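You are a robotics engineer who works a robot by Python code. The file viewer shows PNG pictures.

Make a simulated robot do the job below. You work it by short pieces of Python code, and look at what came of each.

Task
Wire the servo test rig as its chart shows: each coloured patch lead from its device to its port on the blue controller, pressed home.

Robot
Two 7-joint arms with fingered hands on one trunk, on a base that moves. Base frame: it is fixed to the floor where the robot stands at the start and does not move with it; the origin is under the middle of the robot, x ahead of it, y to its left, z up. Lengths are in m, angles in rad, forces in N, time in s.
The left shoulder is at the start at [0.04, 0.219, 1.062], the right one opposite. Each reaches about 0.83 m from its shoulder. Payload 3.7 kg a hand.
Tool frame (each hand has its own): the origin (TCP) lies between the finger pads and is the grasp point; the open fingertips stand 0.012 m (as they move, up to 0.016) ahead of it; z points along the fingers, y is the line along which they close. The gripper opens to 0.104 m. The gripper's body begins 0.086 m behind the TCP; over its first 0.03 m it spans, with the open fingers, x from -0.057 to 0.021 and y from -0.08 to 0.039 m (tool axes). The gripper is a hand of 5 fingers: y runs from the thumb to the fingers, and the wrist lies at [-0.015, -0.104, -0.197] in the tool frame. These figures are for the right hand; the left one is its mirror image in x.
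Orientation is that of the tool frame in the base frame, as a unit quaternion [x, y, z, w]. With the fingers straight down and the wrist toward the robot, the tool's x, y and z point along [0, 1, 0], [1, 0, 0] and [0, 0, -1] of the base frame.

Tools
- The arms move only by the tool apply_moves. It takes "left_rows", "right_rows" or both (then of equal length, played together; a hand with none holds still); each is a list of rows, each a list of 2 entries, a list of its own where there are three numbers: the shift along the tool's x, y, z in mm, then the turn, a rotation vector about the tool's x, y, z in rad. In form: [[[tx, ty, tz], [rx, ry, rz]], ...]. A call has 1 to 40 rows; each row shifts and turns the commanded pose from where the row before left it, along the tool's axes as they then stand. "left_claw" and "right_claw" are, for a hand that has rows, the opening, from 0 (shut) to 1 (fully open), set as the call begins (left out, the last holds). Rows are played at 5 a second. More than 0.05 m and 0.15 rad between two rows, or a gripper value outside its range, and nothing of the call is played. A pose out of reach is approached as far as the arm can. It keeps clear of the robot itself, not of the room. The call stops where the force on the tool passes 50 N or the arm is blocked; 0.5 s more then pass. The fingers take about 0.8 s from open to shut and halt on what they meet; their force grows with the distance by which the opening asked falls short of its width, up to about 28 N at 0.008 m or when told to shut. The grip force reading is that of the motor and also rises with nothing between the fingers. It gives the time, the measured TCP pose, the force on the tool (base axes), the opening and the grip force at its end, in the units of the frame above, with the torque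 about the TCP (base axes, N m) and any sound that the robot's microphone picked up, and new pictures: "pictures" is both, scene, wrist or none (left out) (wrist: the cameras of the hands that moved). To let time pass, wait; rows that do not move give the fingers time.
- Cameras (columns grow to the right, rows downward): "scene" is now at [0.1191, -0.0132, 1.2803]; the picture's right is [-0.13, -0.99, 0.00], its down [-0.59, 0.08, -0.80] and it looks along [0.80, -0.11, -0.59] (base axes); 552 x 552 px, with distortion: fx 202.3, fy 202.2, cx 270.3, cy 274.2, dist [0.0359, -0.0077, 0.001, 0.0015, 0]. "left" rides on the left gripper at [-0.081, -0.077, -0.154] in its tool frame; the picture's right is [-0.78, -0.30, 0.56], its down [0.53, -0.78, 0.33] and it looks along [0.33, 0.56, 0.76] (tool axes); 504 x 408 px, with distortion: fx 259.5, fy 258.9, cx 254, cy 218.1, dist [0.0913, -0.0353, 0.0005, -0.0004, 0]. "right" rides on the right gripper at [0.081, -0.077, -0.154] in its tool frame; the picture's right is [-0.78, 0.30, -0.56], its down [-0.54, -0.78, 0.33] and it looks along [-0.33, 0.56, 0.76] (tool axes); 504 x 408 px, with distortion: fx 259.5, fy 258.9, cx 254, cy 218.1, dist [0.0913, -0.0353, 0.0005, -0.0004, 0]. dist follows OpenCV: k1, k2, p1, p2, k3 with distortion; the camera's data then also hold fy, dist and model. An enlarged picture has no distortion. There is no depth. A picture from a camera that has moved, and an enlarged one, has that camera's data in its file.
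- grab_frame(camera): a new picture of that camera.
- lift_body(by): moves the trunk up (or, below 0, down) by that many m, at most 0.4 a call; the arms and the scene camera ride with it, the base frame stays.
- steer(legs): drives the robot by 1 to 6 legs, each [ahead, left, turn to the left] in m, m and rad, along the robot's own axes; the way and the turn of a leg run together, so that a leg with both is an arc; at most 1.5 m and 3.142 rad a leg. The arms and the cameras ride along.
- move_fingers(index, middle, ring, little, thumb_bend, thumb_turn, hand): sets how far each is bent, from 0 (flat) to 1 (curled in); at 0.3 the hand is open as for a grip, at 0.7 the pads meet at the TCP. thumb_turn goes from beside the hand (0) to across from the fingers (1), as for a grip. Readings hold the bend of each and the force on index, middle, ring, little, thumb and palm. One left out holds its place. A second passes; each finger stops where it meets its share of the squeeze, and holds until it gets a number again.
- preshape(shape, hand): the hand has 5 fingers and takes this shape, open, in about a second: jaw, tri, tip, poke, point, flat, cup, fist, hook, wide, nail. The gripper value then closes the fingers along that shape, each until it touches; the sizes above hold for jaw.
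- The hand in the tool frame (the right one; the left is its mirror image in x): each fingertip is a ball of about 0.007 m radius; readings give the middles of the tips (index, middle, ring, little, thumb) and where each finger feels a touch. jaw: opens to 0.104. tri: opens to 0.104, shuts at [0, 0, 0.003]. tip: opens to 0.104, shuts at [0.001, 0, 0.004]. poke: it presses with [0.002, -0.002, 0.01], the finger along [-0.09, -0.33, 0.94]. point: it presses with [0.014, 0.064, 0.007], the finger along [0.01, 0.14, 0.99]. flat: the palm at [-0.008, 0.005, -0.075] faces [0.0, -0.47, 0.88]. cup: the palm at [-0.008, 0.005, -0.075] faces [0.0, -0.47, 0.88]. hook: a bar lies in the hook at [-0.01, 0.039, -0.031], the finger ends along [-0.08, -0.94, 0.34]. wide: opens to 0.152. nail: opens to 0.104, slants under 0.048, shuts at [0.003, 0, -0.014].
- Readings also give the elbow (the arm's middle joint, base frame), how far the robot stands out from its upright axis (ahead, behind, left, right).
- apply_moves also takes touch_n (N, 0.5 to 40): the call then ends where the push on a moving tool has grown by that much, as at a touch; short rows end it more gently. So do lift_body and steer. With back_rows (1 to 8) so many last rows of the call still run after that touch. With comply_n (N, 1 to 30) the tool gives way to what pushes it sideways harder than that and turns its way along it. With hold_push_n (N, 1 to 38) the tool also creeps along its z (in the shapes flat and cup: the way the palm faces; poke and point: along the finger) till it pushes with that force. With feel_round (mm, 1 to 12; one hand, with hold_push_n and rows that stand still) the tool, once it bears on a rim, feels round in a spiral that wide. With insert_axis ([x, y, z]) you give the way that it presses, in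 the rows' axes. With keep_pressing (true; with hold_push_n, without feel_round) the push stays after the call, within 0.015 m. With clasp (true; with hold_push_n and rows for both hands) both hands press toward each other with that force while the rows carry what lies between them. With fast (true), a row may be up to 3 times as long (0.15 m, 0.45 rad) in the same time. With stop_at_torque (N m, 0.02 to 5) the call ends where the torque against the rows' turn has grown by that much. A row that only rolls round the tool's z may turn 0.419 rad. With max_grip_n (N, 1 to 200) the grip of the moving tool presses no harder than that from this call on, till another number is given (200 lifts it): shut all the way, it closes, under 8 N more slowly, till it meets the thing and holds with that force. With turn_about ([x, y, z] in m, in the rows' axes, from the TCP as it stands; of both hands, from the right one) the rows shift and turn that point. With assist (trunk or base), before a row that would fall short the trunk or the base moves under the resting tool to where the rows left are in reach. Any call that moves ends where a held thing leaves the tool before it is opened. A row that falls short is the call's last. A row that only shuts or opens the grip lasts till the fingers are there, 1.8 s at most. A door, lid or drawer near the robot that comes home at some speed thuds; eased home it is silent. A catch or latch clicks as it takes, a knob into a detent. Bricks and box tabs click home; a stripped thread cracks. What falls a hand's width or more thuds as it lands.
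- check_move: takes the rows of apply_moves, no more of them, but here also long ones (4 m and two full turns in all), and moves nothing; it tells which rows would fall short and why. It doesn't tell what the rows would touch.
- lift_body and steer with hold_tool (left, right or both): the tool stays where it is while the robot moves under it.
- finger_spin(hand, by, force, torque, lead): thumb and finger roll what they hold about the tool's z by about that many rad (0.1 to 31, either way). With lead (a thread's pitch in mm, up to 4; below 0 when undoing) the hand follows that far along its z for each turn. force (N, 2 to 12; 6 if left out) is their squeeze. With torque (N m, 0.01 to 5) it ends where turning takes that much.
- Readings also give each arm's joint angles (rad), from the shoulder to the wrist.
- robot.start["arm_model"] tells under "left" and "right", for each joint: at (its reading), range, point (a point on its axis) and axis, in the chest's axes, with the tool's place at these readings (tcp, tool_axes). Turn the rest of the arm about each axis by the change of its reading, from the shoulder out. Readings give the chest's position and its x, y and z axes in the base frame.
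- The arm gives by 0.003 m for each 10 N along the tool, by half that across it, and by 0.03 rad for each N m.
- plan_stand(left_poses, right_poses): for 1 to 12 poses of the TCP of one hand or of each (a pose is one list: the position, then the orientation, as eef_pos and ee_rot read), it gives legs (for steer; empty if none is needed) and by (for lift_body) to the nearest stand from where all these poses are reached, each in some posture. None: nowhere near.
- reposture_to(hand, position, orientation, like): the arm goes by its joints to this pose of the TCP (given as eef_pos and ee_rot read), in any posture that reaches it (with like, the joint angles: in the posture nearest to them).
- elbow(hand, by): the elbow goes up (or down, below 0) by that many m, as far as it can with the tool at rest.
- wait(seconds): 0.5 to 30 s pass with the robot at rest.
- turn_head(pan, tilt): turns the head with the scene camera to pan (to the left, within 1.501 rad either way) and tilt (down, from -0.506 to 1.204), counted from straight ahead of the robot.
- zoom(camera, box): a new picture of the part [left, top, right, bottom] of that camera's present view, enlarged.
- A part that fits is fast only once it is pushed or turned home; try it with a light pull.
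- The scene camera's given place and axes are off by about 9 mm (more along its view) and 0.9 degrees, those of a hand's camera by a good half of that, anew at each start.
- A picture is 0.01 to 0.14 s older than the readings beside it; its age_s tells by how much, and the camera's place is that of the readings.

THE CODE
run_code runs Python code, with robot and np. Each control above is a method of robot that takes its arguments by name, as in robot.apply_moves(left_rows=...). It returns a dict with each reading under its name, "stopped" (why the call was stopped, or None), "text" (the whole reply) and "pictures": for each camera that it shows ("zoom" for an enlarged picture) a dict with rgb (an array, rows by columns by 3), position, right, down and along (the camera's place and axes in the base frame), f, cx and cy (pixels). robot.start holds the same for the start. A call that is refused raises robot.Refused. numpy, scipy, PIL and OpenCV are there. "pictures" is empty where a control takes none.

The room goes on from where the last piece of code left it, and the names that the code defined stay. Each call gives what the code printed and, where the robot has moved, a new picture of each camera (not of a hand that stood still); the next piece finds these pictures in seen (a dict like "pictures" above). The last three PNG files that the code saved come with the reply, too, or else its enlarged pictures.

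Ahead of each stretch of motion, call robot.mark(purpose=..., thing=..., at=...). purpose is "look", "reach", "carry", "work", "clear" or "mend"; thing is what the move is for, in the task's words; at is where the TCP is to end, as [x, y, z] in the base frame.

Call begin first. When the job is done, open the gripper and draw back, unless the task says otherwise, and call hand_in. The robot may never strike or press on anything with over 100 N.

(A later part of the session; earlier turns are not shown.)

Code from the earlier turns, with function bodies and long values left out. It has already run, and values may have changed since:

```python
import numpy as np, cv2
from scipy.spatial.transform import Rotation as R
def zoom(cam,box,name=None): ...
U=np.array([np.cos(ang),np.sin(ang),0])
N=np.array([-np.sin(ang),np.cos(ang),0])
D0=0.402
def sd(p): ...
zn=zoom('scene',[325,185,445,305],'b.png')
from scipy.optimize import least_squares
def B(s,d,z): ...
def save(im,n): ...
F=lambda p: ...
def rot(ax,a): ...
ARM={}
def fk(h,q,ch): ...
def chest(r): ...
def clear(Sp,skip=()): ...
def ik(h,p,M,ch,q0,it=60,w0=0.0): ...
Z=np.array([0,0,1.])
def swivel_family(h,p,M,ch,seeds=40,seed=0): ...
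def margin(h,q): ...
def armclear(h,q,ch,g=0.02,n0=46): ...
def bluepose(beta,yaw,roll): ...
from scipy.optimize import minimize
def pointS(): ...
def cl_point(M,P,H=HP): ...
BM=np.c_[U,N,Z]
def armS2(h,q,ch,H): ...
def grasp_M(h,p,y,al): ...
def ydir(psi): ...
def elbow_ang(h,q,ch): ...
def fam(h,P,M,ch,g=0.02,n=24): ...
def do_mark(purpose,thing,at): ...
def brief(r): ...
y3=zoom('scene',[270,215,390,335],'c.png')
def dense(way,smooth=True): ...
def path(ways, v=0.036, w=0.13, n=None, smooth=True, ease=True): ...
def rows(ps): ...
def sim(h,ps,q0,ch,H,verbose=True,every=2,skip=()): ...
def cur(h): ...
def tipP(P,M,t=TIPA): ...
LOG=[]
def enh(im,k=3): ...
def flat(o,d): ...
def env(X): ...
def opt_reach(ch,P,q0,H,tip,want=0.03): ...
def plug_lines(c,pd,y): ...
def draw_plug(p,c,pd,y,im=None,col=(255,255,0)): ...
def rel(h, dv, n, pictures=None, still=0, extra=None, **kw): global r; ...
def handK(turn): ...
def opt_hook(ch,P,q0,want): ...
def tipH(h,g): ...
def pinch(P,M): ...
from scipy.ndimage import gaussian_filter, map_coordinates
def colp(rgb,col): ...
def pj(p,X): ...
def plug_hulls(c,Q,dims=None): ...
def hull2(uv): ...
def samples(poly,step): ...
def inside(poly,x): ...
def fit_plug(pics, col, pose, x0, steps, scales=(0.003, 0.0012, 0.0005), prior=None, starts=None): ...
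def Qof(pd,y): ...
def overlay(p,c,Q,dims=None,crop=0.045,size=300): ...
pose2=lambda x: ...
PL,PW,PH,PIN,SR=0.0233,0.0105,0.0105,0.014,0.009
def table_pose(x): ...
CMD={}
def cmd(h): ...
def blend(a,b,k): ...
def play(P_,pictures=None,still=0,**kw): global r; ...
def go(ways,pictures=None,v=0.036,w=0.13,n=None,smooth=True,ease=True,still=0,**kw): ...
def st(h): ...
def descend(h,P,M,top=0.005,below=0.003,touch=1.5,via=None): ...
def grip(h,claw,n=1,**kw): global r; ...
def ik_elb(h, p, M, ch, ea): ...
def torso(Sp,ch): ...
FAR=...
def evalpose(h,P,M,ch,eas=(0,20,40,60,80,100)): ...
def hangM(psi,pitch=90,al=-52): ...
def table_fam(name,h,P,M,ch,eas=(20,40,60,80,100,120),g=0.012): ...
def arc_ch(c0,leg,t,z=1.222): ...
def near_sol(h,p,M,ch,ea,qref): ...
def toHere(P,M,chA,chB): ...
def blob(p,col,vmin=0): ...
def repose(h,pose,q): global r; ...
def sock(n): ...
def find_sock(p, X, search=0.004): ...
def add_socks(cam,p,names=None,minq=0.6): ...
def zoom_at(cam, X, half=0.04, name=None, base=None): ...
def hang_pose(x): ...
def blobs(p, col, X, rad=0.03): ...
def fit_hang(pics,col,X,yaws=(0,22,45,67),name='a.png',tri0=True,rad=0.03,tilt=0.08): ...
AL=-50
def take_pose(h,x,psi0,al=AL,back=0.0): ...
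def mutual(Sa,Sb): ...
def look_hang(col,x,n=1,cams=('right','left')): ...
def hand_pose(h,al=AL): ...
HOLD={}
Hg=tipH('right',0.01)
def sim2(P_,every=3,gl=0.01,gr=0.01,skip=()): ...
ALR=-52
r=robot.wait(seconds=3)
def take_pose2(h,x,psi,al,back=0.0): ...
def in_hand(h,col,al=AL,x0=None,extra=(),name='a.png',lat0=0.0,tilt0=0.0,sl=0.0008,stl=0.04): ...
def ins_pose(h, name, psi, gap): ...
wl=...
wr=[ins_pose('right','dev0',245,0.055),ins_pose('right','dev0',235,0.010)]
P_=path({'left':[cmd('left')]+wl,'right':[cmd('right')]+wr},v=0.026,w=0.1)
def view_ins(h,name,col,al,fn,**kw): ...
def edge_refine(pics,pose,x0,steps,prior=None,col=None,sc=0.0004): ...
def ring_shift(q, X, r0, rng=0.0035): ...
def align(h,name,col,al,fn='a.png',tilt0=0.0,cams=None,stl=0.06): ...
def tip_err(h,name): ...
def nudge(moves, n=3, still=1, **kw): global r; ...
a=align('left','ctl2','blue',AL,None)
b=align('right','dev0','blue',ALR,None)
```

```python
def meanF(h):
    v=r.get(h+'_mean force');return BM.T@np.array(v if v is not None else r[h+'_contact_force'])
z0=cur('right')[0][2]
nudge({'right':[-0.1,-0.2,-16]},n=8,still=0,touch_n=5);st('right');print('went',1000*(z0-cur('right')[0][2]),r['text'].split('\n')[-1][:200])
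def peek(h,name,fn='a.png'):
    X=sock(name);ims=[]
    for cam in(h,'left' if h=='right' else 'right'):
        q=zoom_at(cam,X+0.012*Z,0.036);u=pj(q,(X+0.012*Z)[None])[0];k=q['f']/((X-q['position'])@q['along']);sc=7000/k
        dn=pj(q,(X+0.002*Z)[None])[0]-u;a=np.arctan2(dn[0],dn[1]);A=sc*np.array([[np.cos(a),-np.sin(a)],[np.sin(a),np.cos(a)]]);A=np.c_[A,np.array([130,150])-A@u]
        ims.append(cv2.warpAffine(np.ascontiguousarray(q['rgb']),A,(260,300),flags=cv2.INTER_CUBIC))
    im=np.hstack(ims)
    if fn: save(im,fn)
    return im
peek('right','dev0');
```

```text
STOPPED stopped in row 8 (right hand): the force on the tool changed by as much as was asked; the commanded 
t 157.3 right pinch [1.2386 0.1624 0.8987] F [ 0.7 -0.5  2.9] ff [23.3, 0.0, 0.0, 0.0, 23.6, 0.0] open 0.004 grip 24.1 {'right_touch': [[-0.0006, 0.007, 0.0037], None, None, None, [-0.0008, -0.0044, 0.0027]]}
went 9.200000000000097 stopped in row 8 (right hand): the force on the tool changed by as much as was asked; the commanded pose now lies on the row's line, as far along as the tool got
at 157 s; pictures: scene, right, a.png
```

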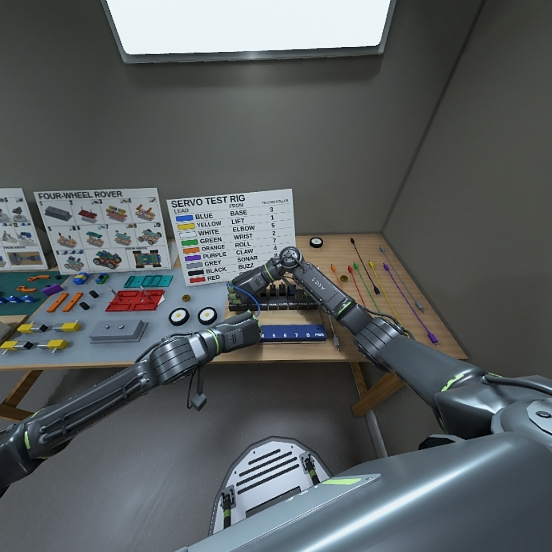

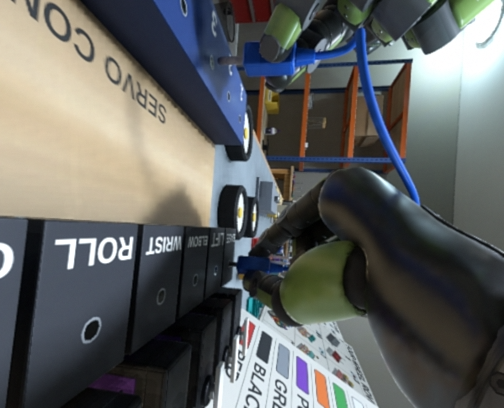

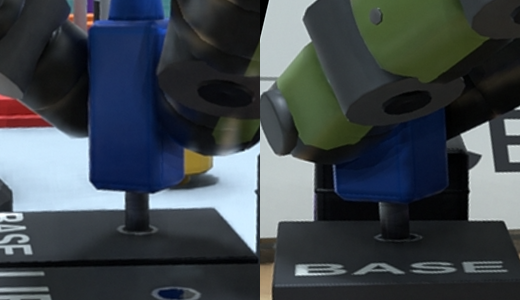

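```python
z0=cur('right')[0][2]
nudge({'right':[0,0,-12]},n=10,still=0,touch_n=12);st('right');print('went',1000*(z0-cur('right')[0][2]),[l for l in r['text'].split('\n') if 'sound' in l or 'click' in l or 'heard' in l])
peek('right','dev0');
```

```text
t 159.6 right pinch [1.2401 0.162  0.892 ] F [ 0.2 -0.3  8.7] ff [24.7, 0.0, 0.0, 0.1, 24.7, 0.0] open 0.0045 grip 23.8 {'right_touch': [[0.0004, 0.0076, 0.003], None, None, None, [-0.0004, -0.0043, 0.0018]], 'heard': 'snap'}
went 6.799999999999917 ['heard: snap']
at 160 s; pictures: scene, right, a.png
```

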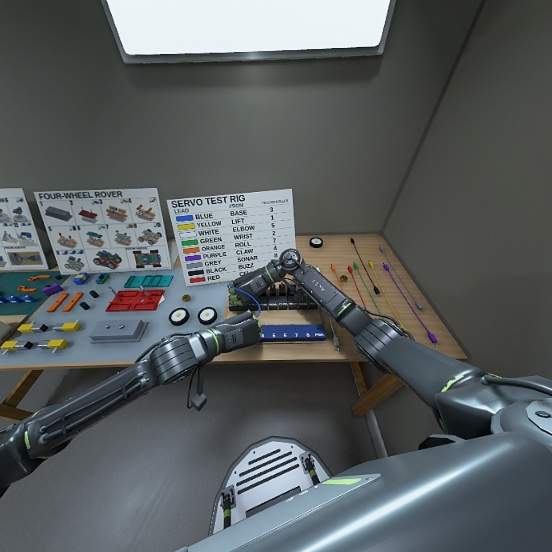

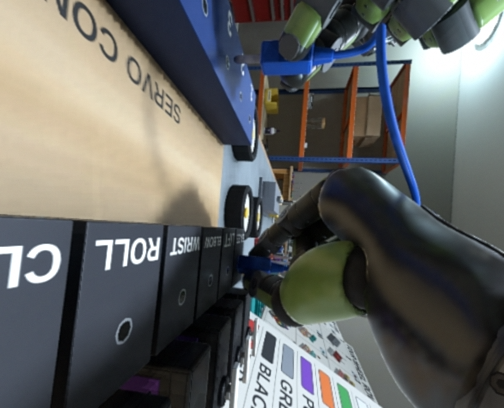

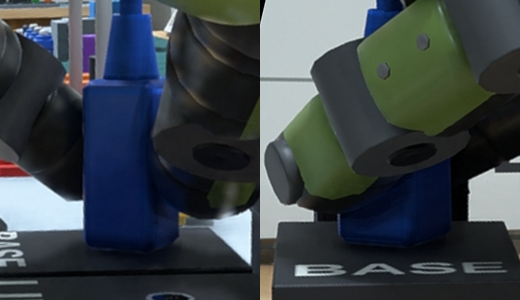

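```python
z0=cur('right')[0][2]
nudge({'right':[0,0,7.5]},n=4,still=3);st('right');print('rose',1000*(cur('right')[0][2]-z0),meanF('right'))
a=peek('right','dev0',None);b=align('left','ctl2','blue',AL,None);save(a,'a.png');save(b,'b.png')
```

```text
t 161.8 right pinch [1.2394 0.1623 0.8941] F [0.6 0.2 0. ] ff [23.8, 0.0, 0.0, 0.0, 24.5, 0.0] open 0.0044 grip 24.6 {'right_mean force': [0.68, -0.2, 0.06], 'right_touch': [[0.0013, 0.0072, 0.0037], None, None, None, [0.0008, -0.0049, 0.0035]]}
rose 2.1999999999999797 [0.6567 0.2668 0.06  ]
left ctl2 [('left', [0.2, -0.5], 1.1), ('right', [-0.6, -0.6], 1.08)] hand mm [ 5.8  2.1 -0.6] deg [ 2.2 -0.2 -6.4] sc 85 | tip-socket mm [ 0.6 -0.2  2.8] axis [-0.006 -0.005]
at 162 s; pictures: scene, a.png, b.png
```

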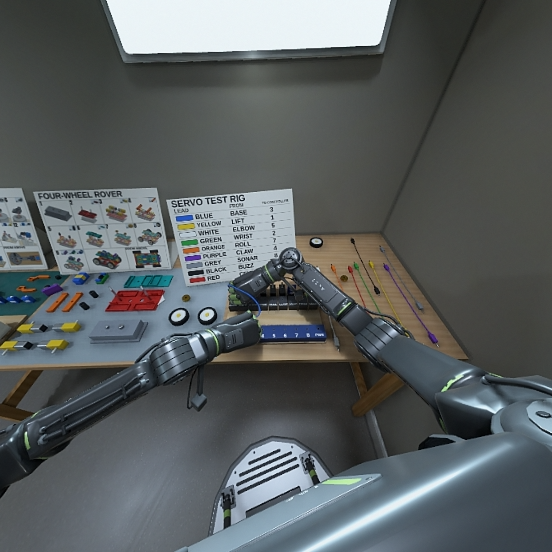

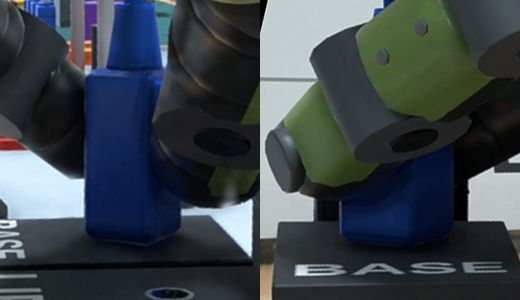

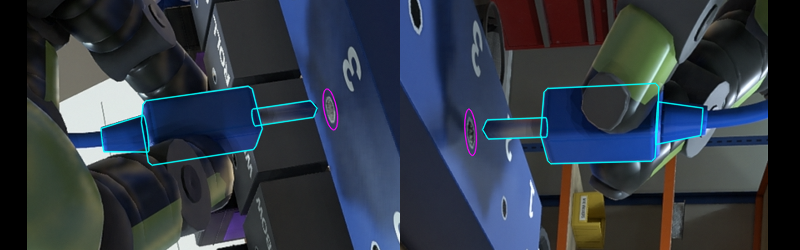

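```python
nudge({'right':[0,0,2.2]},n=1,still=3);print('pull',meanF('right'),r.get('heard'));a=peek('right','dev0',None)
grip('right',0.2,n=2);st('right')
z0=cur('left')[0][2]
nudge({'left':[-0.6,0.2,-2]},n=1,still=0)
nudge({'left':[0,0,-23]},n=13,still=0,touch_n=12);st('left');print('went',1000*(z0-cur('left')[0][2]))
b=peek('left','ctl2',None);save(np.hstack([a,b]),'a.png')
```

```text
pull [ 0.2367  0.8911 -0.26  ] None
t 164.8 right pinch [1.2397 0.1609 0.8982] F [-0.8 -2.5  2.7] ff [0.0, 0.0, 0.0, 0.1, 3.5, 0.0] open 0.0209 grip 0.1 {'right_mean force': [-0.78, -0.67, -1.17], 'right_touch': [None, None, None, None, [0.0031, -0.0205, 0.0098]]}
t 168.5 left pinch [1.3016 0.052  0.894 ] F [ 1.7 -0.3  8.1] ff [23.6, 0.0, 0.0, 0.0, 23.2, 0.0] open 0.0069 grip 24.0 {'left_touch': [[0.0001, 0.009, 0.0025], None, None, None, [0.0014, -0.0027, 0.0022]], 'heard': 'snap'}
went 20.499999999999964
at 169 s; pictures: scene, right, left, a.png
```

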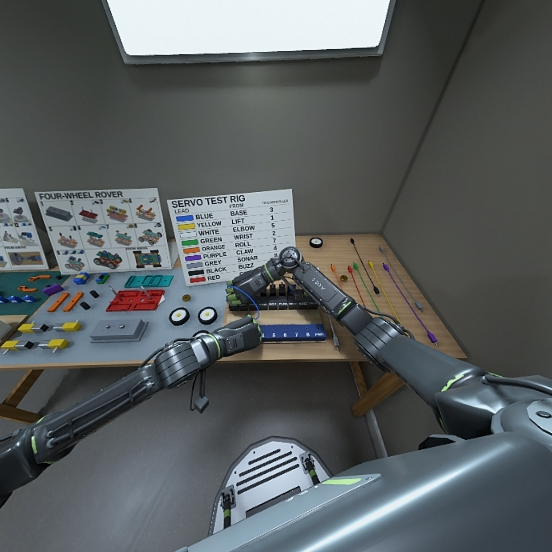

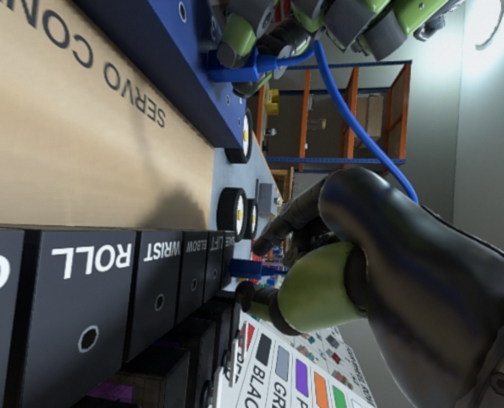

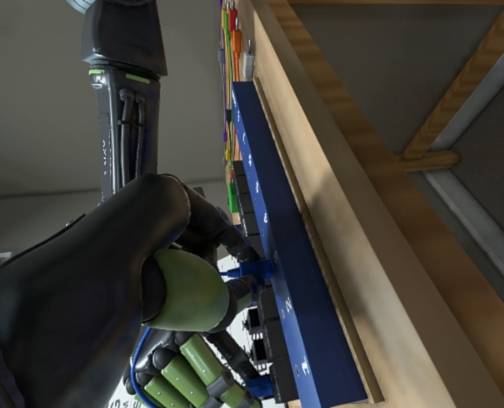

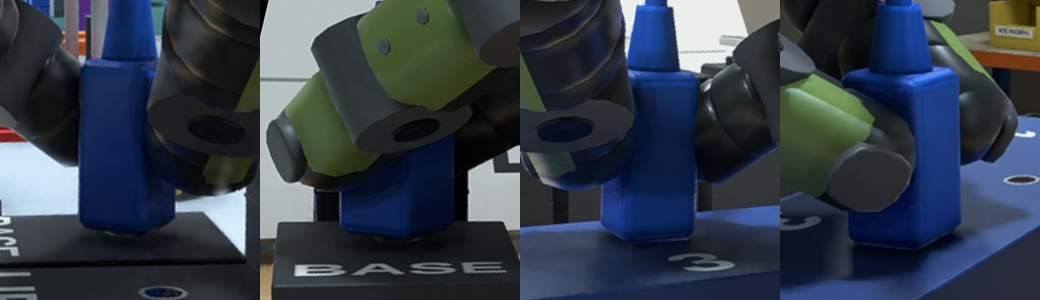

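```python
def gap_view(name,cams=('left','right'),fn='a.png',sc_=14000):
    X=sock(name);ims=[]
    for cam in cams:
        q=zoom_at(cam,X+0.004*Z,0.02);u=pj(q,(X+0.004*Z)[None])[0];k=q['f']/((X-q['position'])@q['along']);sc=sc_/k
        dn=pj(q,(X-0.002*Z)[None])[0]-u;a=np.arctan2(dn[0],dn[1]);A=sc*np.array([[np.cos(a),-np.sin(a)],[np.sin(a),np.cos(a)]]);A=np.c_[A,np.array([150,100])-A@u]
        im=cv2.warpAffine(np.ascontiguousarray(q['rgb']),A,(300,220),flags=cv2.INTER_CUBIC);ims.append((255*(im/255.)**0.6).astype(np.uint8))
    im=np.hstack(ims)
    if fn: save(im,fn)
    return im
save(np.vstack([gap_view('dev0',fn=None),gap_view('ctl2',fn=None)]),'a.png')
```

```text
at 169 s; pictures: a.png
```

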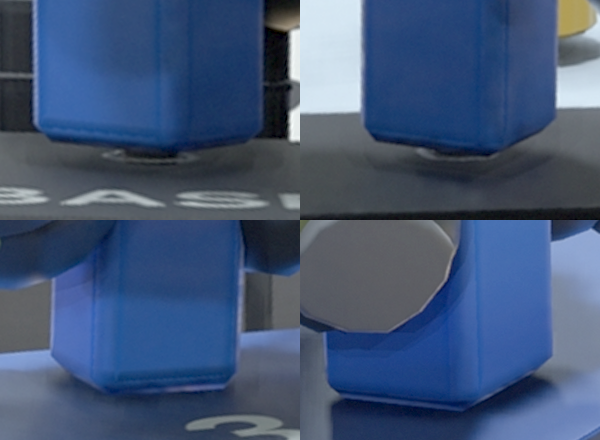

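```python
z0=cur('left')[0][2];ims=[]
for dz in(7,2.5,2):
    nudge({'left':[0,0,dz]},n=2 if dz>3 else 1,still=2);f_=meanF('left');print(dz,'rose %.1f'%(1000*(cur('left')[0][2]-z0)),f_,r.get('heard'));ims.append(gap_view('ctl2',('right',),None))
    if f_[2]<-2: break
save(np.hstack(ims),'a.png')
```

```text
7 rose 2.1 [1.2347 0.9055 1.37  ] None
2.5 rose 2.6 [ 2.0058  1.8638 -2.65  ] None
at 170 s; pictures: scene, a.png
```

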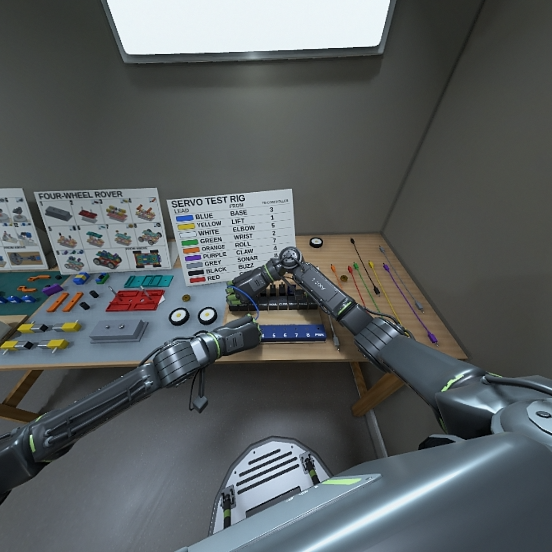

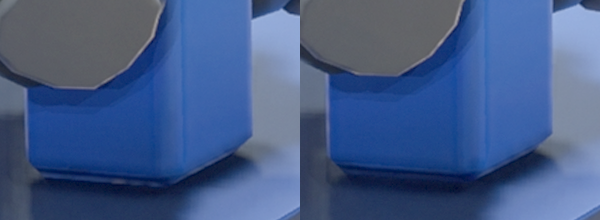

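```python
nudge({'left':[0,0,-4]},n=2,still=2);print('left',meanF('left'))
do_mark('mend','blue lead in BASE',ins_pose('right','dev0',235,-PIN)[0])
grip('right',0.0,n=5,max_grip_n=24);st('right');ims=[gap_view('dev0',('left',),None)]
z0=cur('right')[0][2]
for dz in(2,2,2):
    nudge({'right':[0,0,dz]},n=1,still=2);f_=meanF('right');print(dz,'rose %.1f'%(1000*(cur('right')[0][2]-z0)),f_,r.get('heard'));ims.append(gap_view('dev0',('left',),None))
    if f_[2]<-1.8: break
save(np.hstack(ims),'a.png')
```

```text
left [0.2892 0.6645 2.54  ]
t 172.8 right pinch [1.2407 0.1624 0.899 ] F [-0.1 -0.7 -0.2] ff [24.5, 0.0, 0.0, 0.0, 24.4, 0.1] open 0.0013 grip 24.9 {'right_mean force': [-0.85, -1.06, 0.88], 'right_touch': [[0.0005, 0.0054, 0.0037], None, None, None, [0.0006, -0.0045, 0.0027]]}
2 rose 0.4 [-0.6472 -0.2465 -2.97  ] None
at 174 s; pictures: scene, right, a.png
```

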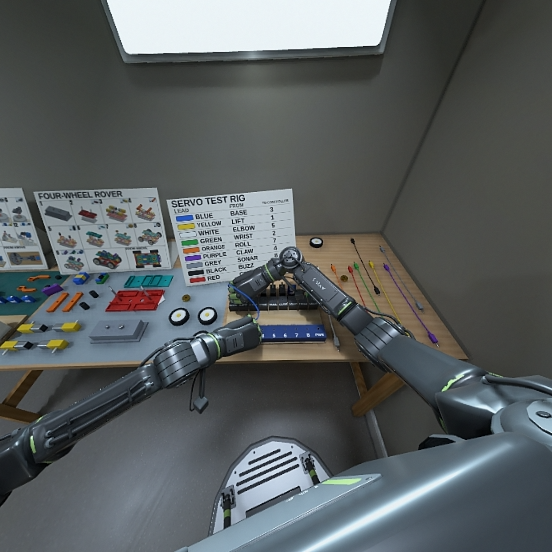

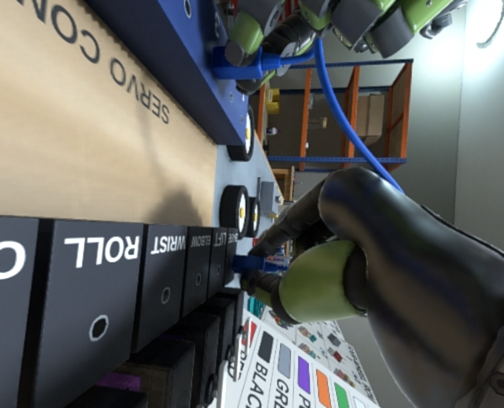

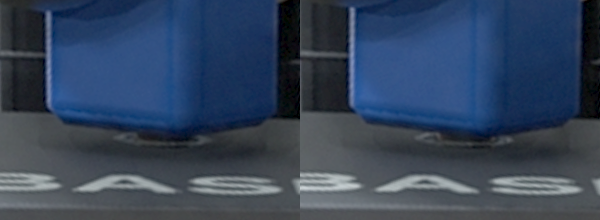

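```python
nudge({'right':[0,0,-7.5]},n=3,still=2);print('right',meanF('right'),r.get('heard'))
do_mark('clear','blue lead',cur('right')[0])
z=[[[0,0,0],[0,0,0]]]*2
r=robot.apply_moves(left_rows=z,right_rows=z,left_claw=0.16,right_claw=0.16);CMD.clear();st('left');st('right')
save(np.hstack([gap_view('dev0',('left',),None),gap_view('ctl2',('right',),None)]),'a.png')
zz=zoom('scene',[205,240,315,350],'b.png')
```

```text
right [-0.3577 -0.5784  5.19  ] None
t 176.5 left pinch [1.3021 0.0521 0.8957] F [ 0.7  0.2 -0.7] ff [0.4, 0.0, 0.0, 0.0, 0.1, 0.0] open 0.0168 grip 0.0 {'left_mean force': [0.06, -0.33, 0.93], 'left_touch': [[0.0002, 0.009, 0.0036], None, None, None, None]}
t 176.5 right pinch [1.2403 0.1605 0.8968] F [-0.9 -2.4 -0.1] ff [0.0, 0.0, 0.0, 0.0, 2.7, 0.0] open 0.0154 grip 0.1 {'right_mean force': [-0.99, -0.86, 0.78], 'right_touch': [None, None, None, None, [0.0027, -0.0222, 0.0066]]}
at 177 s; pictures: scene, right, left, a.png, b.png
```

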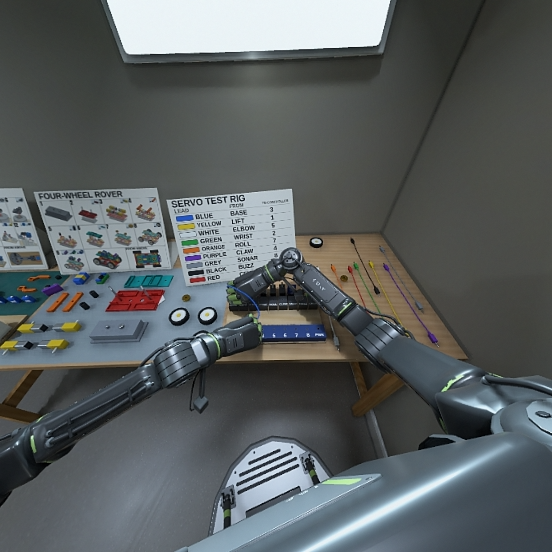

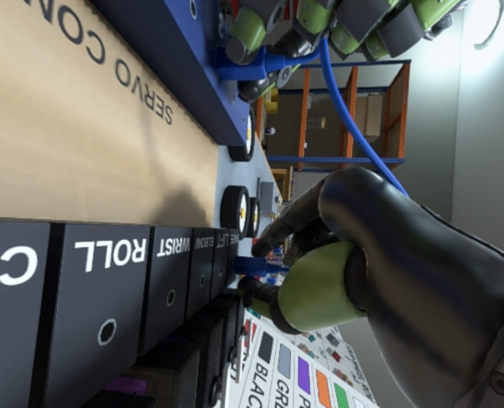

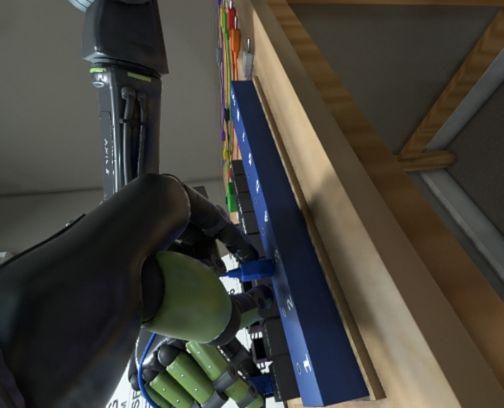

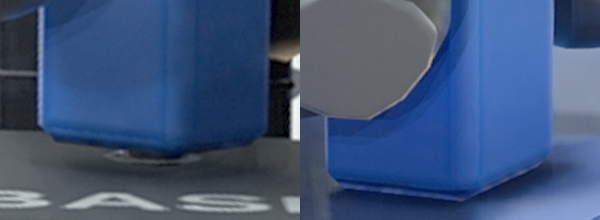

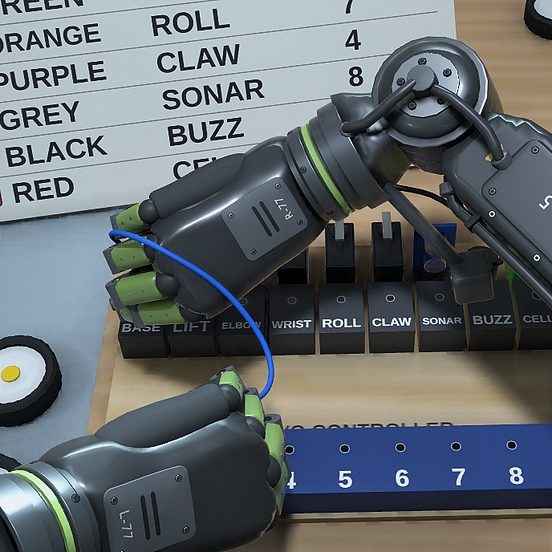

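```python
def latof(M):
    l=-M[:,2]*[1,1,0];return l/np.linalg.norm(l)
pR,MR=cur('right');pL,ML=cur('left');lr=latof(MR)
MLW=grasp_M('left',-Z,ydir(0),AL);WAIT=pinch(B(1.29,-0.02,1.0),MLW)
wr=[(pR+0.018*lr+0.002*Z,MR),(pR+0.022*lr+0.035*U+0.004*Z,MR),(pR+0.022*lr+0.085*U+0.012*Z+0.005*N,MR),(pR+0.16*U+0.07*Z,MR)]
wl=[(pL-0.02*N+0.003*Z,ML),(pL-0.06*N+0.025*Z,ML),WAIT]
P_=path({'left':[cmd('left')]+wl,'right':[cmd('right')]+wr},v=0.016,w=0.1);Q=sim2(P_,gl=0.015,gr=0.015)
do_mark('clear','blue lead',wr[-1][0])
play(P_);st('right');st('left')
zz=zoom('scene',[205,240,315,350],'b.png');gap_view('dev0',('left','right','scene'))
```

```text
left 14 rows; end q [ 0.86  0.68 -1.23  2.46  0.56 -1.   -0.48] elbow 65 min|q6| 0.58 {'table': (0.0371, 0, 0), 'ctl': (0.0068, 0, 0), 'torso': (0.047, 47, 10), 'margin': (0.05, 0, 14)}
right 14 rows; end q [ 0.55  0.66 -0.29  1.53 -1.31  1.49  1.01] elbow 43 min|q6| 1.28 {'table': (0.0374, 0, 0), 'dev': (0.0071, 0, 0), 'servo': (-0.001, 1, 0)}
between arms (0.051, 54, 38, 0)
left off by [ 0.0003 -0.002  -0.0021] 0.008
right off by [-0.0011  0.0008 -0.0059] 0.009
t 180.4 right pinch [1.3993 0.1613 0.9608] F [-0.3 -0.3  0.4] ff [0.0, 0.1, 0.0, 0.0, 0.1, 0.0] open 0.0156 grip 0.1 {}
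t 180.4 left pinch [ 1.2903 -0.022   0.9979] F [0.5 0.2 0.5] ff [0.0, 0.1, 0.0, 0.0, 0.0, 0.0] open 0.0166 grip 0.1 {}
at 180 s; pictures: scene, right, left, b.png, a.png
```

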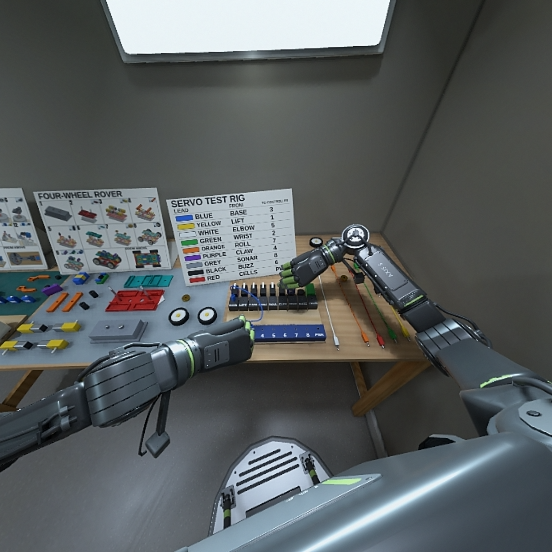

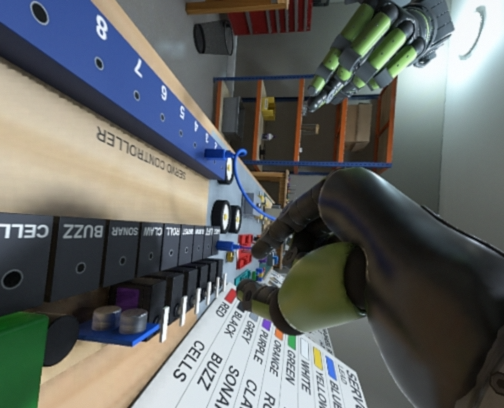

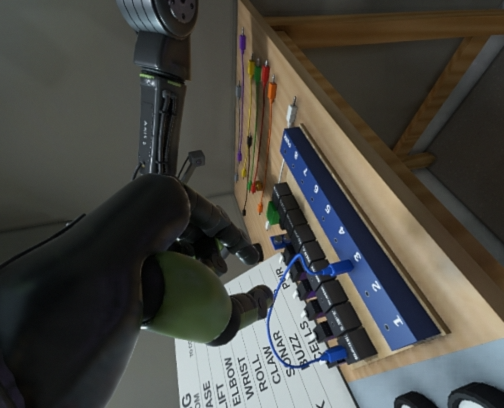

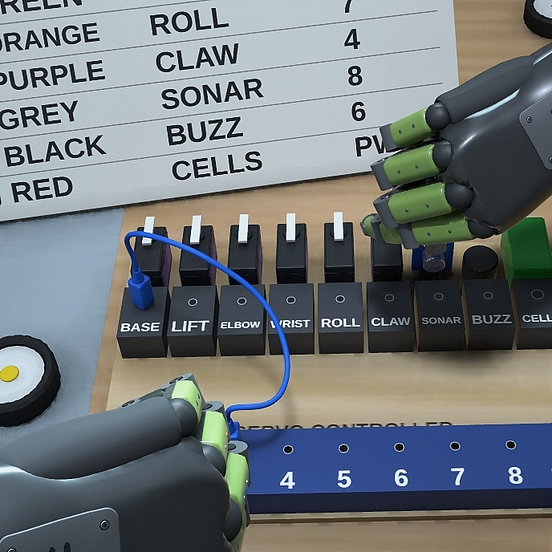

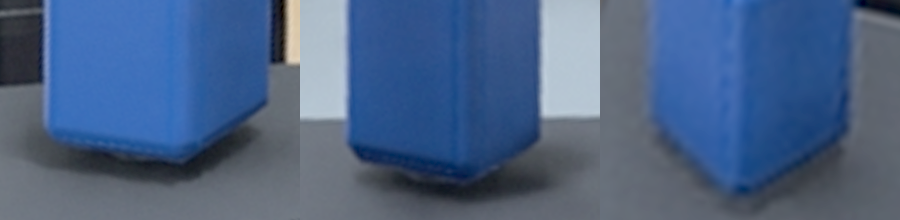

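```python
def seat_pose(name):
    X=sock(name)
    def f(x):
        pd=-Z+x[2]*U+x[3]*N;Q=Qof(pd,ydir(x[1]));return X+x[4]*U+x[5]*N-Q[:,0]*(PL/2+x[0]),Q
    return f
def seat(name,col,cams=('left','right','scene'),yaws=(0,30,60),fn='a.png',ref=None):
    X=sock(name);pics=[];f=seat_pose(name)
    for cam in cams:
        q=zoom_at(cam,X+0.012*Z,0.045)
        if ref:
            d_,s_,k=ring_shift(q,sock(ref),0.0035 if ref[-1]=='8' else 0.0026)
            if s_>0.6: q=dict(q,cx=q['cx']+d_[0],cy=q['cy']+d_[1])
        pics.append(q)
    pr=lambda x:0.5*((x[2]/0.05)**2+(x[3]/0.05)**2+(x[4]/0.0006)**2+(x[5]/0.0006)**2)
    x,sc=fit_plug(pics,col,f,[0.001,0,0,0,0,0],[.002,20,.03,.03,.001,.001],scales=(0.001,0.0005),prior=pr,starts=[[0.001,y_,0,0,0,0] for y_ in yaws])
    im=np.hstack([overlay(q,*f(x),crop=0.026,size=200) for q in pics])
    if fn: save(im,fn)
    print(name,col,'gap mm %.1f'%(1000*x[0]),'yaw %.0f'%x[1],'tilt',np.round(x[2:4],2),'sc %.0f'%sc);return im
a=seat('dev0','blue',ref='dev1',fn=None);b=seat('ctl2','blue',('left','right'),ref='ctl3',fn=None);save(np.hstack([a,b]),'a.png')
print(r['left_joint angles'],r['right_joint angles'])
```

```text
dev0 blue gap mm 1.2 yaw 51 tilt [-0.01 -0.01] sc 36
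ctl2 blue gap mm 1.1 yaw -2 tilt [-0.  0.] sc 21
[0.855, 0.681, -1.227, 2.466, 0.552, -1.004, -0.476] [0.546, 0.661, -0.304, 1.522, -1.316, 1.484, 1.0]
at 180 s; pictures: a.png
```

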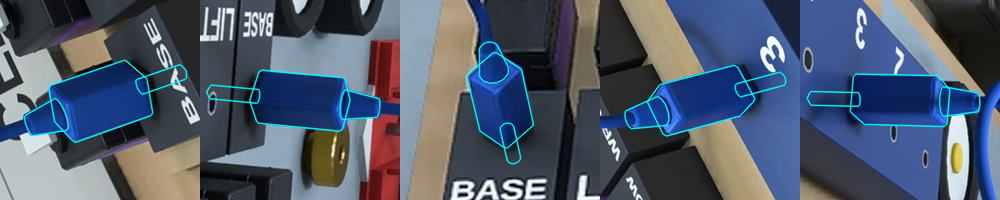

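```python
def carve(col,pics,box=((1.18,1.56),(0.0,0.24),(0.915,1.06)),vox=0.0025,need=None):
    g=[np.arange(a,b,vox) for a,b in box];S_,D_,Z_=np.meshgrid(*g,indexing='ij');X=S_.reshape(-1,1)*U+(D_.reshape(-1,1)+D0)*N+Z_.reshape(-1,1)*Z;cnt=np.zeros(len(X))
    for p in pics:
        C=colp(p['rgb'],col)
        if col=='blue': C=C*(p['rgb'][...,2]>135)
        C=cv2.dilate((C>0.5).astype(np.uint8),np.ones((3,3)));uv=np.round(pj(p,X)).astype(int);ok=(uv[:,0]>=0)&(uv[:,1]>=0)&(uv[:,0]<C.shape[1])&(uv[:,1]<C.shape[0]);cnt[ok]+=C[uv[ok,1],uv[ok,0]]
    return X[cnt>=(need or len(pics))]
pics=[zoom_at(c,B(1.3,0.11,0.94),0.09) for c in('left','scene')]
Xc=carve('blue',pics);Y=np.array([sd(x) for x in Xc]);print(len(Y))
from scipy.cluster.vq import kmeans2
cen,_=kmeans2(Y,14,seed=1,minit='++');print(np.round(cen[np.argsort(-cen[:,1])],3))
pr_=zoom_at('right',B(1.3,0.11,0.93),0.07);im=pr_['rgb'].copy()
for u in pj(pr_,Xc): cv2.circle(im,(int(u[0]),int(u[1])),1,(255,255,0),-1)
save(np.hstack([pics[0]['rgb'],im]),'a.png')
```

```text
386
[[1.241 0.151 0.917]
 [1.249 0.149 0.962]
 [1.266 0.136 0.972]
 [1.292 0.124 0.969]
 [1.318 0.114 0.95 ]
 [1.329 0.106 0.94 ]
 [1.26  0.097 0.979]
 [1.335 0.091 0.931]
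 [1.336 0.074 0.921]
 [1.329 0.056 0.929]
 [1.31  0.051 0.927]
 [1.316 0.036 0.937]
 [1.312 0.03  0.949]
 [1.33  0.022 0.963]]
at 180 s; pictures: a.png
```

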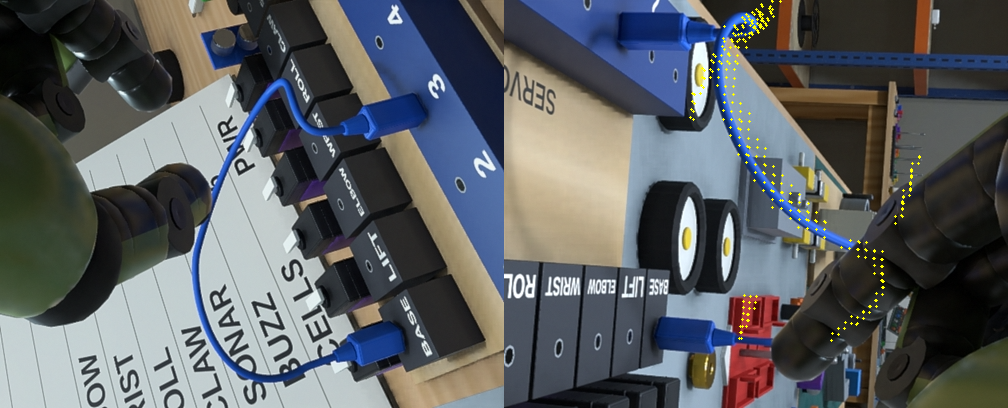

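```python
ch=chest(r);PLUG={}
def meas_far(col,pics,x0=None):
    x0=x0 if x0 is not None else list(FAR[col])+[90]
    x,sc=fit_plug(pics,col,table_pose,x0,[0.003,0.003,5],prior=lambda x:0.5*((x[2]-x0[2])/10)**2);PLUG[col]=x;return x,sc
ims=[]
for col in FAR:
    q=zoom_at('scene',B(*FAR[col],0.856),0.05);x,sc=meas_far(col,[q]);print(col,x,round(sc));ims.append(overlay(q,*table_pose(x),crop=0.03,size=130))
save(np.hstack(ims),'a.png')
def follow(h,Ms,Ps,q0):
    ps=path({h:[pinch(P,M) for P,M in zip(Ps,Ms)]},ease=False)[h];q=np.array(q0)
    A=ARM[h];old=A['rng'].copy();A['rng'][4:]=[[-9,9],[-3,3],[-9,9]];o=[]
    for p,M in ps: q,e=ik(h,p,M,ch,q);o.append(q)
    A['rng'][:]=old;return np.array(o)
Mp=grasp_M('right',N,U,-52);P0=B(1.6,0.3,0.9);q0=near_sol('right',*pinch(P0,Mp),ch,45,np.array([0,0,0,0,-0.2,-1.4,2.2]))
o=follow('right',[Mp,hangM(-60),hangM(-120),hangM(-125,45),hangM(-125,0)],[P0,B(1.55,0.3,0.95),B(1.45,0.25,1.0),B(1.35,0.2,1.0),B(1.3,0.16,0.95)],q0);print(np.round(o[::4],1),o[-1])
```

```text
white [ 1.5481  0.3251 90.3562] 0
orange [ 1.6061  0.3247 93.4646] 46
red [ 1.669   0.3159 88.0839] 19
green [ 1.6968  0.3349 91.1135] 44
yellow [ 1.7629  0.3666 90.    ] 0
purple [ 1.8131  0.3249 90.    ] 0
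grey [ 1.8342  0.4337 91.4818] 23
black [ 1.7453  0.4967 89.8374] 0
[[ 0.6  0.6 -0.5  1.5 -0.2 -1.7  2.3]
 [ 0.5  0.6 -0.2  1.6  0.2 -1.7  2.4]
 [ 0.4  0.5  0.1  1.6  0.6 -1.6  2.4]
 [ 0.4  0.4  0.3  1.7  0.9 -1.5  2.4]
 [ 0.3  0.1  0.5  1.7  1.2 -1.4  2.4]
 [ 0.3  0.   0.4  1.9  1.  -1.5  3. ]
 [ 0.4 -0.1  0.3  1.9  0.8 -1.8  3.5]
 [ 0.5 -0.2  0.3  1.7  0.8 -1.9  3.9]] [ 0.5478 -0.1759  0.3084  1.6     0.8362 -1.9777  3.9396]
at 180 s; pictures: a.png
```

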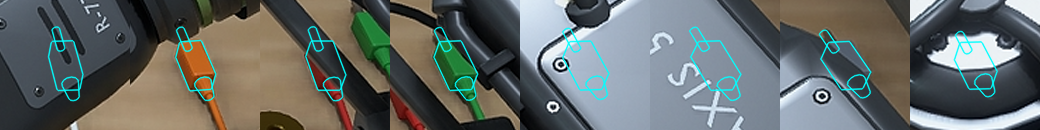

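```python
ims=[]
for col in FAR:
    q=F(y3) if col in('white',) else F(zn);x,sc=meas_far(col,[q]);print(col,x,round(sc));ims.append(overlay(q,*table_pose(x),crop=0.03,size=130))
save(np.hstack(ims),'a.png')
def Mpp(psi,pitch,al=ALR):
    # y level at heading psi, pin 'pitch' degrees below level
    y=ydir(psi);pd=ydir(psi+90)*np.cos(np.radians(pitch))-Z*np.sin(np.radians(pitch));return grasp_M('right',pd,y,al)
def pick_pose(x,back=0.0,up=0.0,al=ALR,roll=0.0,yaw=0.0,UPk=0.0035):
    c,Q=table_pose(x);M=Mpp(x[2]-90+yaw,0,al);M=rot(Q[:,0],np.radians(roll))@M;P=c-Q[:,0]*UPk;P[2]=0.858
    return pinch(P-M[:,2]*back+up*Z,M)
def hang_way(x,sh,phi=250,tilt=30,dh=0.125,zh=1.245):
    s0,d0=x[0],x[1];M0=pick_pose(x)[1];Mh=rot(ydir(phi+90),np.radians(tilt))@Mpp(235,90)
    return [pinch(B(s0-0.002,d0-0.01,0.90),M0),pinch(B(min(s0,1.74)-0.015,d0-0.06,1.01),Mpp(10,10)),pinch(B(min(s0,1.70)-0.04,d0-0.14,1.10),Mpp(45,30)),pinch(B(min(s0-0.03,1.58),0.17,1.16),Mpp(110,55)),pinch(B(min(s0-0.05,1.49),0.15,1.215),Mpp(180,72)),pinch(B(sh,dh,zh),Mh)]
x=PLUG['yellow'];pre=pick_pose(x,0.03,0.015);qp=near_sol('right',*pre,ch,35,np.array([0,0,0,0,-0.2,-1.4,2.2]));qa=np.array(r['right_joint angles']);print(qp)
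print([np.round(sd(fk('right',qa+(qp-qa)*t,ch)[0]),2).tolist() for t in(0.2,0.4,0.6,0.8)],[clear(armS2('right',qa+(qp-qa)*t,ch,Hg)[0]) for t in(0.2,0.4,0.6,0.8,1)])
hw=hang_way(x,1.385);print(BM.T@hw[-1][1]@[-0.79,0,-0.62])
ps=path({'right':[pick_pose(x)]+hw},v=0.03,w=0.145)['right'];qs=sim('right',ps,qp,ch,Hg,every=3,skip=['table'])
```

```text
white [ 1.5452  0.3174 90.2958] 50
orange [ 1.6059  0.3249 92.2208] 52
red [ 1.6687  0.3165 88.8751] 56
green [ 1.6966  0.3353 91.3329] 60
yellow [ 1.7572  0.3416 87.7471] 55
purple [ 1.8081  0.3236 90.6095] 64
grey [ 1.8342  0.4338 92.9815] 32
black [ 1.7313  0.5001 89.5699] 54
[ 0.4177  0.5979 -0.0553  1.4101 -0.221  -1.4353  2.0336]
[[1.39, 0.26, 1.05], [1.46, 0.35, 1.1], [1.58, 0.41, 1.08], [1.69, 0.4, 1.0]] [{}, {}, {}, {}, {'table': (0.0395, 0)}]
[-0.1699 -0.473   0.8694]
0 [1.757 0.336 0.86 ] [ 0.42  0.6  -0.05  1.41 -0.22 -1.44  2.03] el [ 1.71 -0.09  0.99] 35  {}
3 [1.753 0.325 0.92 ] [ 0.45  0.65 -0.03  1.56 -0.15 -1.6   1.91] el [ 1.72 -0.09  1.  ] 35  {}
6 [1.732 0.29  0.997] [ 0.53  0.73 -0.    1.77  0.01 -1.86  1.68] el [ 1.74 -0.07  1.03] 35  {}
8 [1.711 0.259 1.041] [ 0.62  0.89 -0.09  1.89  0.26 -1.99  1.58] el [ 1.77 -0.07  1.07] 43 ERR 0.008 {}
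9 [1.698 0.241 1.06 ] [ 0.73  1.1  -0.29  1.95  0.55 -1.99  1.68] el [ 1.81 -0.07  1.12] 57 ERR 0.002 {'wall': (0.0232, 61)}
12 [1.659 0.2   1.104] [ 1.21  1.25 -0.73  2.    0.95 -1.99  1.5 ] el [ 1.82 -0.07  1.19] 67  {'wall': (0.0057, 61)}
15 [1.629 0.186 1.13 ] [ 1.31  1.21 -0.75  2.06  1.   -1.97  1.16] el [ 1.82 -0.06  1.2 ] 65  {'wall': (0.0135, 61)}
18 [1.602 0.176 1.148] [ 1.38  1.17 -0.75  2.08  1.08 -1.94  0.8 ] el [ 1.81 -0.05  1.21] 63  {'wall': (0.0234, 61)}
21 [1.574 0.168 1.166] [ 1.45  1.11 -0.75  2.07  1.18 -1.89  0.46] el [ 1.79 -0.04  1.22] 61  {'wall': (0.0346, 61)}
24 [1.545 0.161 1.187] [ 1.44  1.13 -0.68  2.1   1.32 -1.73  0.13] el [ 1.8  -0.04  1.22] 59  {'wall': (0.0304, 61)}
27 [1.515 0.154 1.205] [ 1.43  1.11 -0.62  2.07  1.49 -1.6  -0.24] el [ 1.8  -0.04  1.22] 56  {'wall': (0.0335, 61)}
30 [1.483 0.147 1.22 ] [ 1.43  1.05 -0.58  2.02  1.64 -1.56 -0.62] el [ 1.78 -0.03  1.21] 52  {'wall': (0.0467, 61)}
33 [1.449 0.138 1.232] [ 1.42  0.99 -0.55  2.03  1.7  -1.52 -0.98] el [ 1.77 -0.01  1.21] 51  {}
36 [1.413 0.129 1.241] [ 1.42  0.9  -0.55  2.01  1.75 -1.53 -1.35] el [1.75 0.   1.21] 49  {}
39 [1.387 0.123 1.246] [ 1.43  0.83 -0.55  1.98  1.78 -1.56 -1.62] el [1.73 0.01 1.21] 48  {}
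at 180 s; pictures: a.png
```

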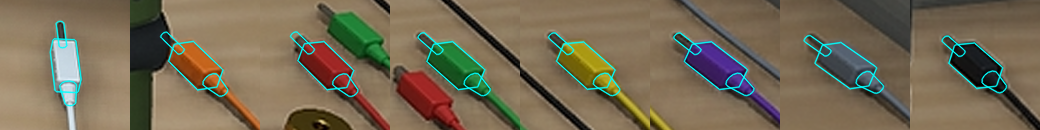

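```python
def solve_pos(h,P,qw,ea,ch,q0):
    def res(a):
        q=np.r_[a,qw];p,M,_,_=fk(h,q,ch);return np.r_[(p+M@[0,0,0.003]-P)*50,(elbow_ang(h,q,ch)-ea)*0.02]
    return np.r_[least_squares(res,q0[:4]).x,qw]
def droop(M):
    g=M.T@-Z;return np.degrees(np.arctan2(g[1],g@[-0.616,0,0.788])),np.degrees(np.arccos(-g@[0.788,0,0.616]))
def hang_way(x,sh,phi=250,tilt=30,dh=0.125,zh=1.245,ea=35,M0=None,verbose=False):
    ch=chest(r);s0,d0=x[0],x[1];M0=pick_pose(x)[1] if M0 is None else M0;Mh=rot(ydir(phi+90),np.radians(tilt))@Mpp(235,90)
    w0=pinch(B(s0-0.002,d0-0.012,0.905),M0);w1=pinch(B(sh,dh,zh),Mh)
    qa=near_sol('right',*w0,ch,ea,np.array([0,0,0,0,-0.2,-1.4,2.2]));qb=near_sol('right',*w1,ch,45,np.array([0,0,0,0,1.7,-1.5,-1.6]));o=[w0];q=qa
    s1=min(s0,1.75)
    for P,t,q6 in((B(s1-0.01,d0-0.06,1.0),0.04,-1.65),(B(s1-0.035,d0-0.13,1.09),0.15,-1.7),(B(min(s1-0.04,1.64),max(d0-0.18,0.16),1.15),0.35,-1.7),(B(min(s1-0.05,1.56),0.155,1.195),0.57,-1.68),(B((min(s1-0.05,1.56)+sh)/2,0.14,1.23),0.8,-1.6)):
        qw=qa[4:]+(qb[4:]-qa[4:])*t;qw[1]=q6;qw[0]=qa[4]+(qb[4]-qa[4])*t**0.7;q=solve_pos('right',P,qw,ea+10*t,ch,q);o.append(pinch(P,fk('right',q,ch)[1]))
        if verbose: print(np.round(q,2),np.round(droop(o[-1][1])))
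    return o+[w1]
hw=hang_way(x,1.385,verbose=True);print(droop(hw[-1][1]))
ps=path({'right':[pick_pose(x)]+hw},v=0.03,w=0.145)['right'];qs=sim('right',ps,qp,ch,Hg,every=4,skip=['table'])
```

```text
[ 0.35  0.7   0.09  1.8  -0.01 -1.65  1.88] [ 4. 87.]
[ 0.18  0.81  0.38  2.19  0.29 -1.7   1.47] [-6. 89.]
[ 0.29  0.94  0.4   2.36  0.7  -1.7   0.73] [-27. 116.]
[ 0.77  0.99  0.02  2.28  1.07 -1.68 -0.09] [-34. 154.]
[ 1.07  0.93 -0.25  2.19  1.41 -1.6  -0.94] [ 99. 170.]
(np.float64(105.02906575315234), np.float64(150.01579187573614))
0 [1.757 0.336 0.86 ] [ 0.42  0.6  -0.05  1.41 -0.22 -1.44  2.03] el [ 1.71 -0.09  0.99] 35  {}
4 [1.751 0.312 0.948] [ 0.41  0.67  0.03  1.69 -0.1  -1.64  1.9 ] el [ 1.73 -0.09  1.  ] 35  {}
8 [1.731 0.248 1.046] [ 0.31  0.8   0.23  2.08  0.16 -1.81  1.68] el [ 1.77 -0.12  1.02] 36  {}
12 [1.697 0.19  1.115] [ 0.23  0.96  0.45  2.32  0.52 -1.81  1.31] el [ 1.81 -0.13  1.05] 39  {'wall': (0.0213, 61)}
16 [1.65  0.162 1.147] [ 0.28  1.12  0.45  2.39  0.82 -1.73  0.96] el [ 1.83 -0.13  1.1 ] 45  {'wall': (-0.0039, 61)}
20 [1.606 0.157 1.174] [ 0.44  1.34  0.26  2.35  1.08 -1.5   0.6 ] el [ 1.86 -0.13  1.17] 57  {'wall': (-0.0258, 61)}
24 [1.562 0.154 1.196] [ 1.05  1.27 -0.26  2.27  1.26 -1.53  0.09] el [ 1.83 -0.08  1.19] 55  {'wall': (-0.003, 61)}
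28 [1.516 0.146 1.217] [ 1.18  1.14 -0.33  2.24  1.4  -1.52 -0.43] el [ 1.81 -0.05  1.19] 50  {'wall': (0.0231, 61)}
32 [1.466 0.136 1.233] [ 1.31  0.99 -0.4   2.16  1.55 -1.57 -0.93] el [ 1.77 -0.02  1.19] 47  {}
36 [1.405 0.126 1.244] [ 1.35  0.83 -0.44  2.03  1.71 -1.6  -1.46] el [1.73 0.01 1.19] 44  {}
38 [1.387 0.123 1.246] [ 1.38  0.77 -0.47  1.98  1.74 -1.63 -1.6 ] el [1.71 0.02 1.19] 43  {}
at 180 s; pictures: none, as the robot has not moved
```

```python
def hang_way(x,sh,phi=250,tilt=30,dh=0.125,zh=1.245,ea=30,M0=None,verbose=False):
    ch=chest(r);s0,d0=x[0],x[1];M0=pick_pose(x)[1] if M0 is None else M0;Mh=rot(ydir(phi+90),np.radians(tilt))@Mpp(235,90)
    w0=pinch(B(s0-0.002,d0-0.008,0.905),M0);w1=pinch(B(sh,dh,zh),Mh)
    qa=near_sol('right',*w0,ch,ea,np.array([0,0,0,0,-0.2,-1.4,2.2]));qb=near_sol('right',*w1,ch,42,np.array([0,0,0,0,1.7,-1.5,-1.6]));o=[w0];q=qa
    s1=min(s0,1.78);s2=min(s1-0.06,1.66);s3=min(s1-0.06,1.54)
    for P,t,q6 in((B(s1-0.005,d0-0.035,1.0),0.03,-1.6),(B(s1-0.02,d0-0.065,1.10),0.1,-1.7),(B(s2,0.265,1.165),0.28,-1.75),(B(s3,0.245,1.205),0.53,-1.75),(B((s3+sh)/2-0.01,0.19,1.235),0.78,-1.68)):
        qw=qa[4:]+(qb[4:]-qa[4:])*t;qw[1]=q6;qw[0]=qa[4]+(qb[4]-qa[4])*t**0.75;q=solve_pos('right',P,qw,ea+10*t,ch,q);o.append(pinch(P,fk('right',q,ch)[1]))
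        if verbose: print(np.round(q,2),np.round(droop(o[-1][1])))
    return o+[w1]
qp=near_sol('right',*pre,ch,28,np.array([0,0,0,0,-0.2,-1.4,2.2]))
hw=hang_way(x,1.385,verbose=True)
ps=path({'right':[pick_pose(x)]+hw},v=0.03,w=0.145)['right'];qs=sim('right',ps,qp,ch,Hg,every=4,skip=['table'])
```

```text
[ 0.44  0.63  0.09  1.68 -0.13 -1.6   1.86] [ 3. 86.]
[ 0.45  0.75  0.19  1.93  0.07 -1.7   1.61] [-2. 84.]
[ 0.72  0.85  0.06  1.93  0.47 -1.75  0.95] [-14. 104.]
[ 1.11  0.79 -0.25  1.8   0.93 -1.75  0.04] [-18. 138.]
[ 1.19  0.76 -0.33  1.91  1.33 -1.68 -0.88] [ 22. 171.]
0 [1.757 0.336 0.86 ] [ 0.42  0.52  0.04  1.41 -0.3  -1.41  1.95] el [ 1.69 -0.09  0.98] 28  {}
4 [1.754 0.322 0.95 ] [ 0.45  0.58  0.1   1.64 -0.22 -1.61  1.83] el [ 1.7  -0.09  0.99] 27  {}
8 [1.746 0.286 1.061] [ 0.5   0.69  0.2   1.92 -0.03 -1.79  1.62] el [ 1.73 -0.08  1.02] 27  {}
12 [1.708 0.269 1.14 ] [ 0.65  0.83  0.17  2.    0.29 -1.85  1.26] el [ 1.76 -0.06  1.06] 29  {}
16 [1.648 0.262 1.174] [ 0.87  0.89  0.    1.95  0.58 -1.85  0.87] el [ 1.76 -0.03  1.11] 32  {}
20 [1.588 0.254 1.194] [ 1.06  0.88 -0.15  1.9   0.81 -1.8   0.46] el [ 1.75 -0.01  1.14] 34  {}
24 [1.534 0.242 1.21 ] [ 1.24  0.8  -0.3   1.81  1.   -1.82  0.03] el [1.72 0.01 1.17] 35  {}
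28 [1.492 0.219 1.226] [ 1.27  0.78 -0.32  1.87  1.18 -1.76 -0.38] el [1.72 0.02 1.17] 35  {}
32 [1.453 0.188 1.237] [ 1.32  0.73 -0.34  1.9   1.37 -1.77 -0.81] el [1.7  0.02 1.18] 35  {}
36 [1.415 0.154 1.244] [ 1.3   0.69 -0.32  1.96  1.54 -1.74 -1.24] el [1.69 0.03 1.17] 34  {}
40 [1.387 0.123 1.246] [ 1.31  0.64 -0.32  1.98  1.66 -1.78 -1.58] el [1.68 0.03 1.17] 34  {}
at 180 s; pictures: none, as the robot has not moved
```

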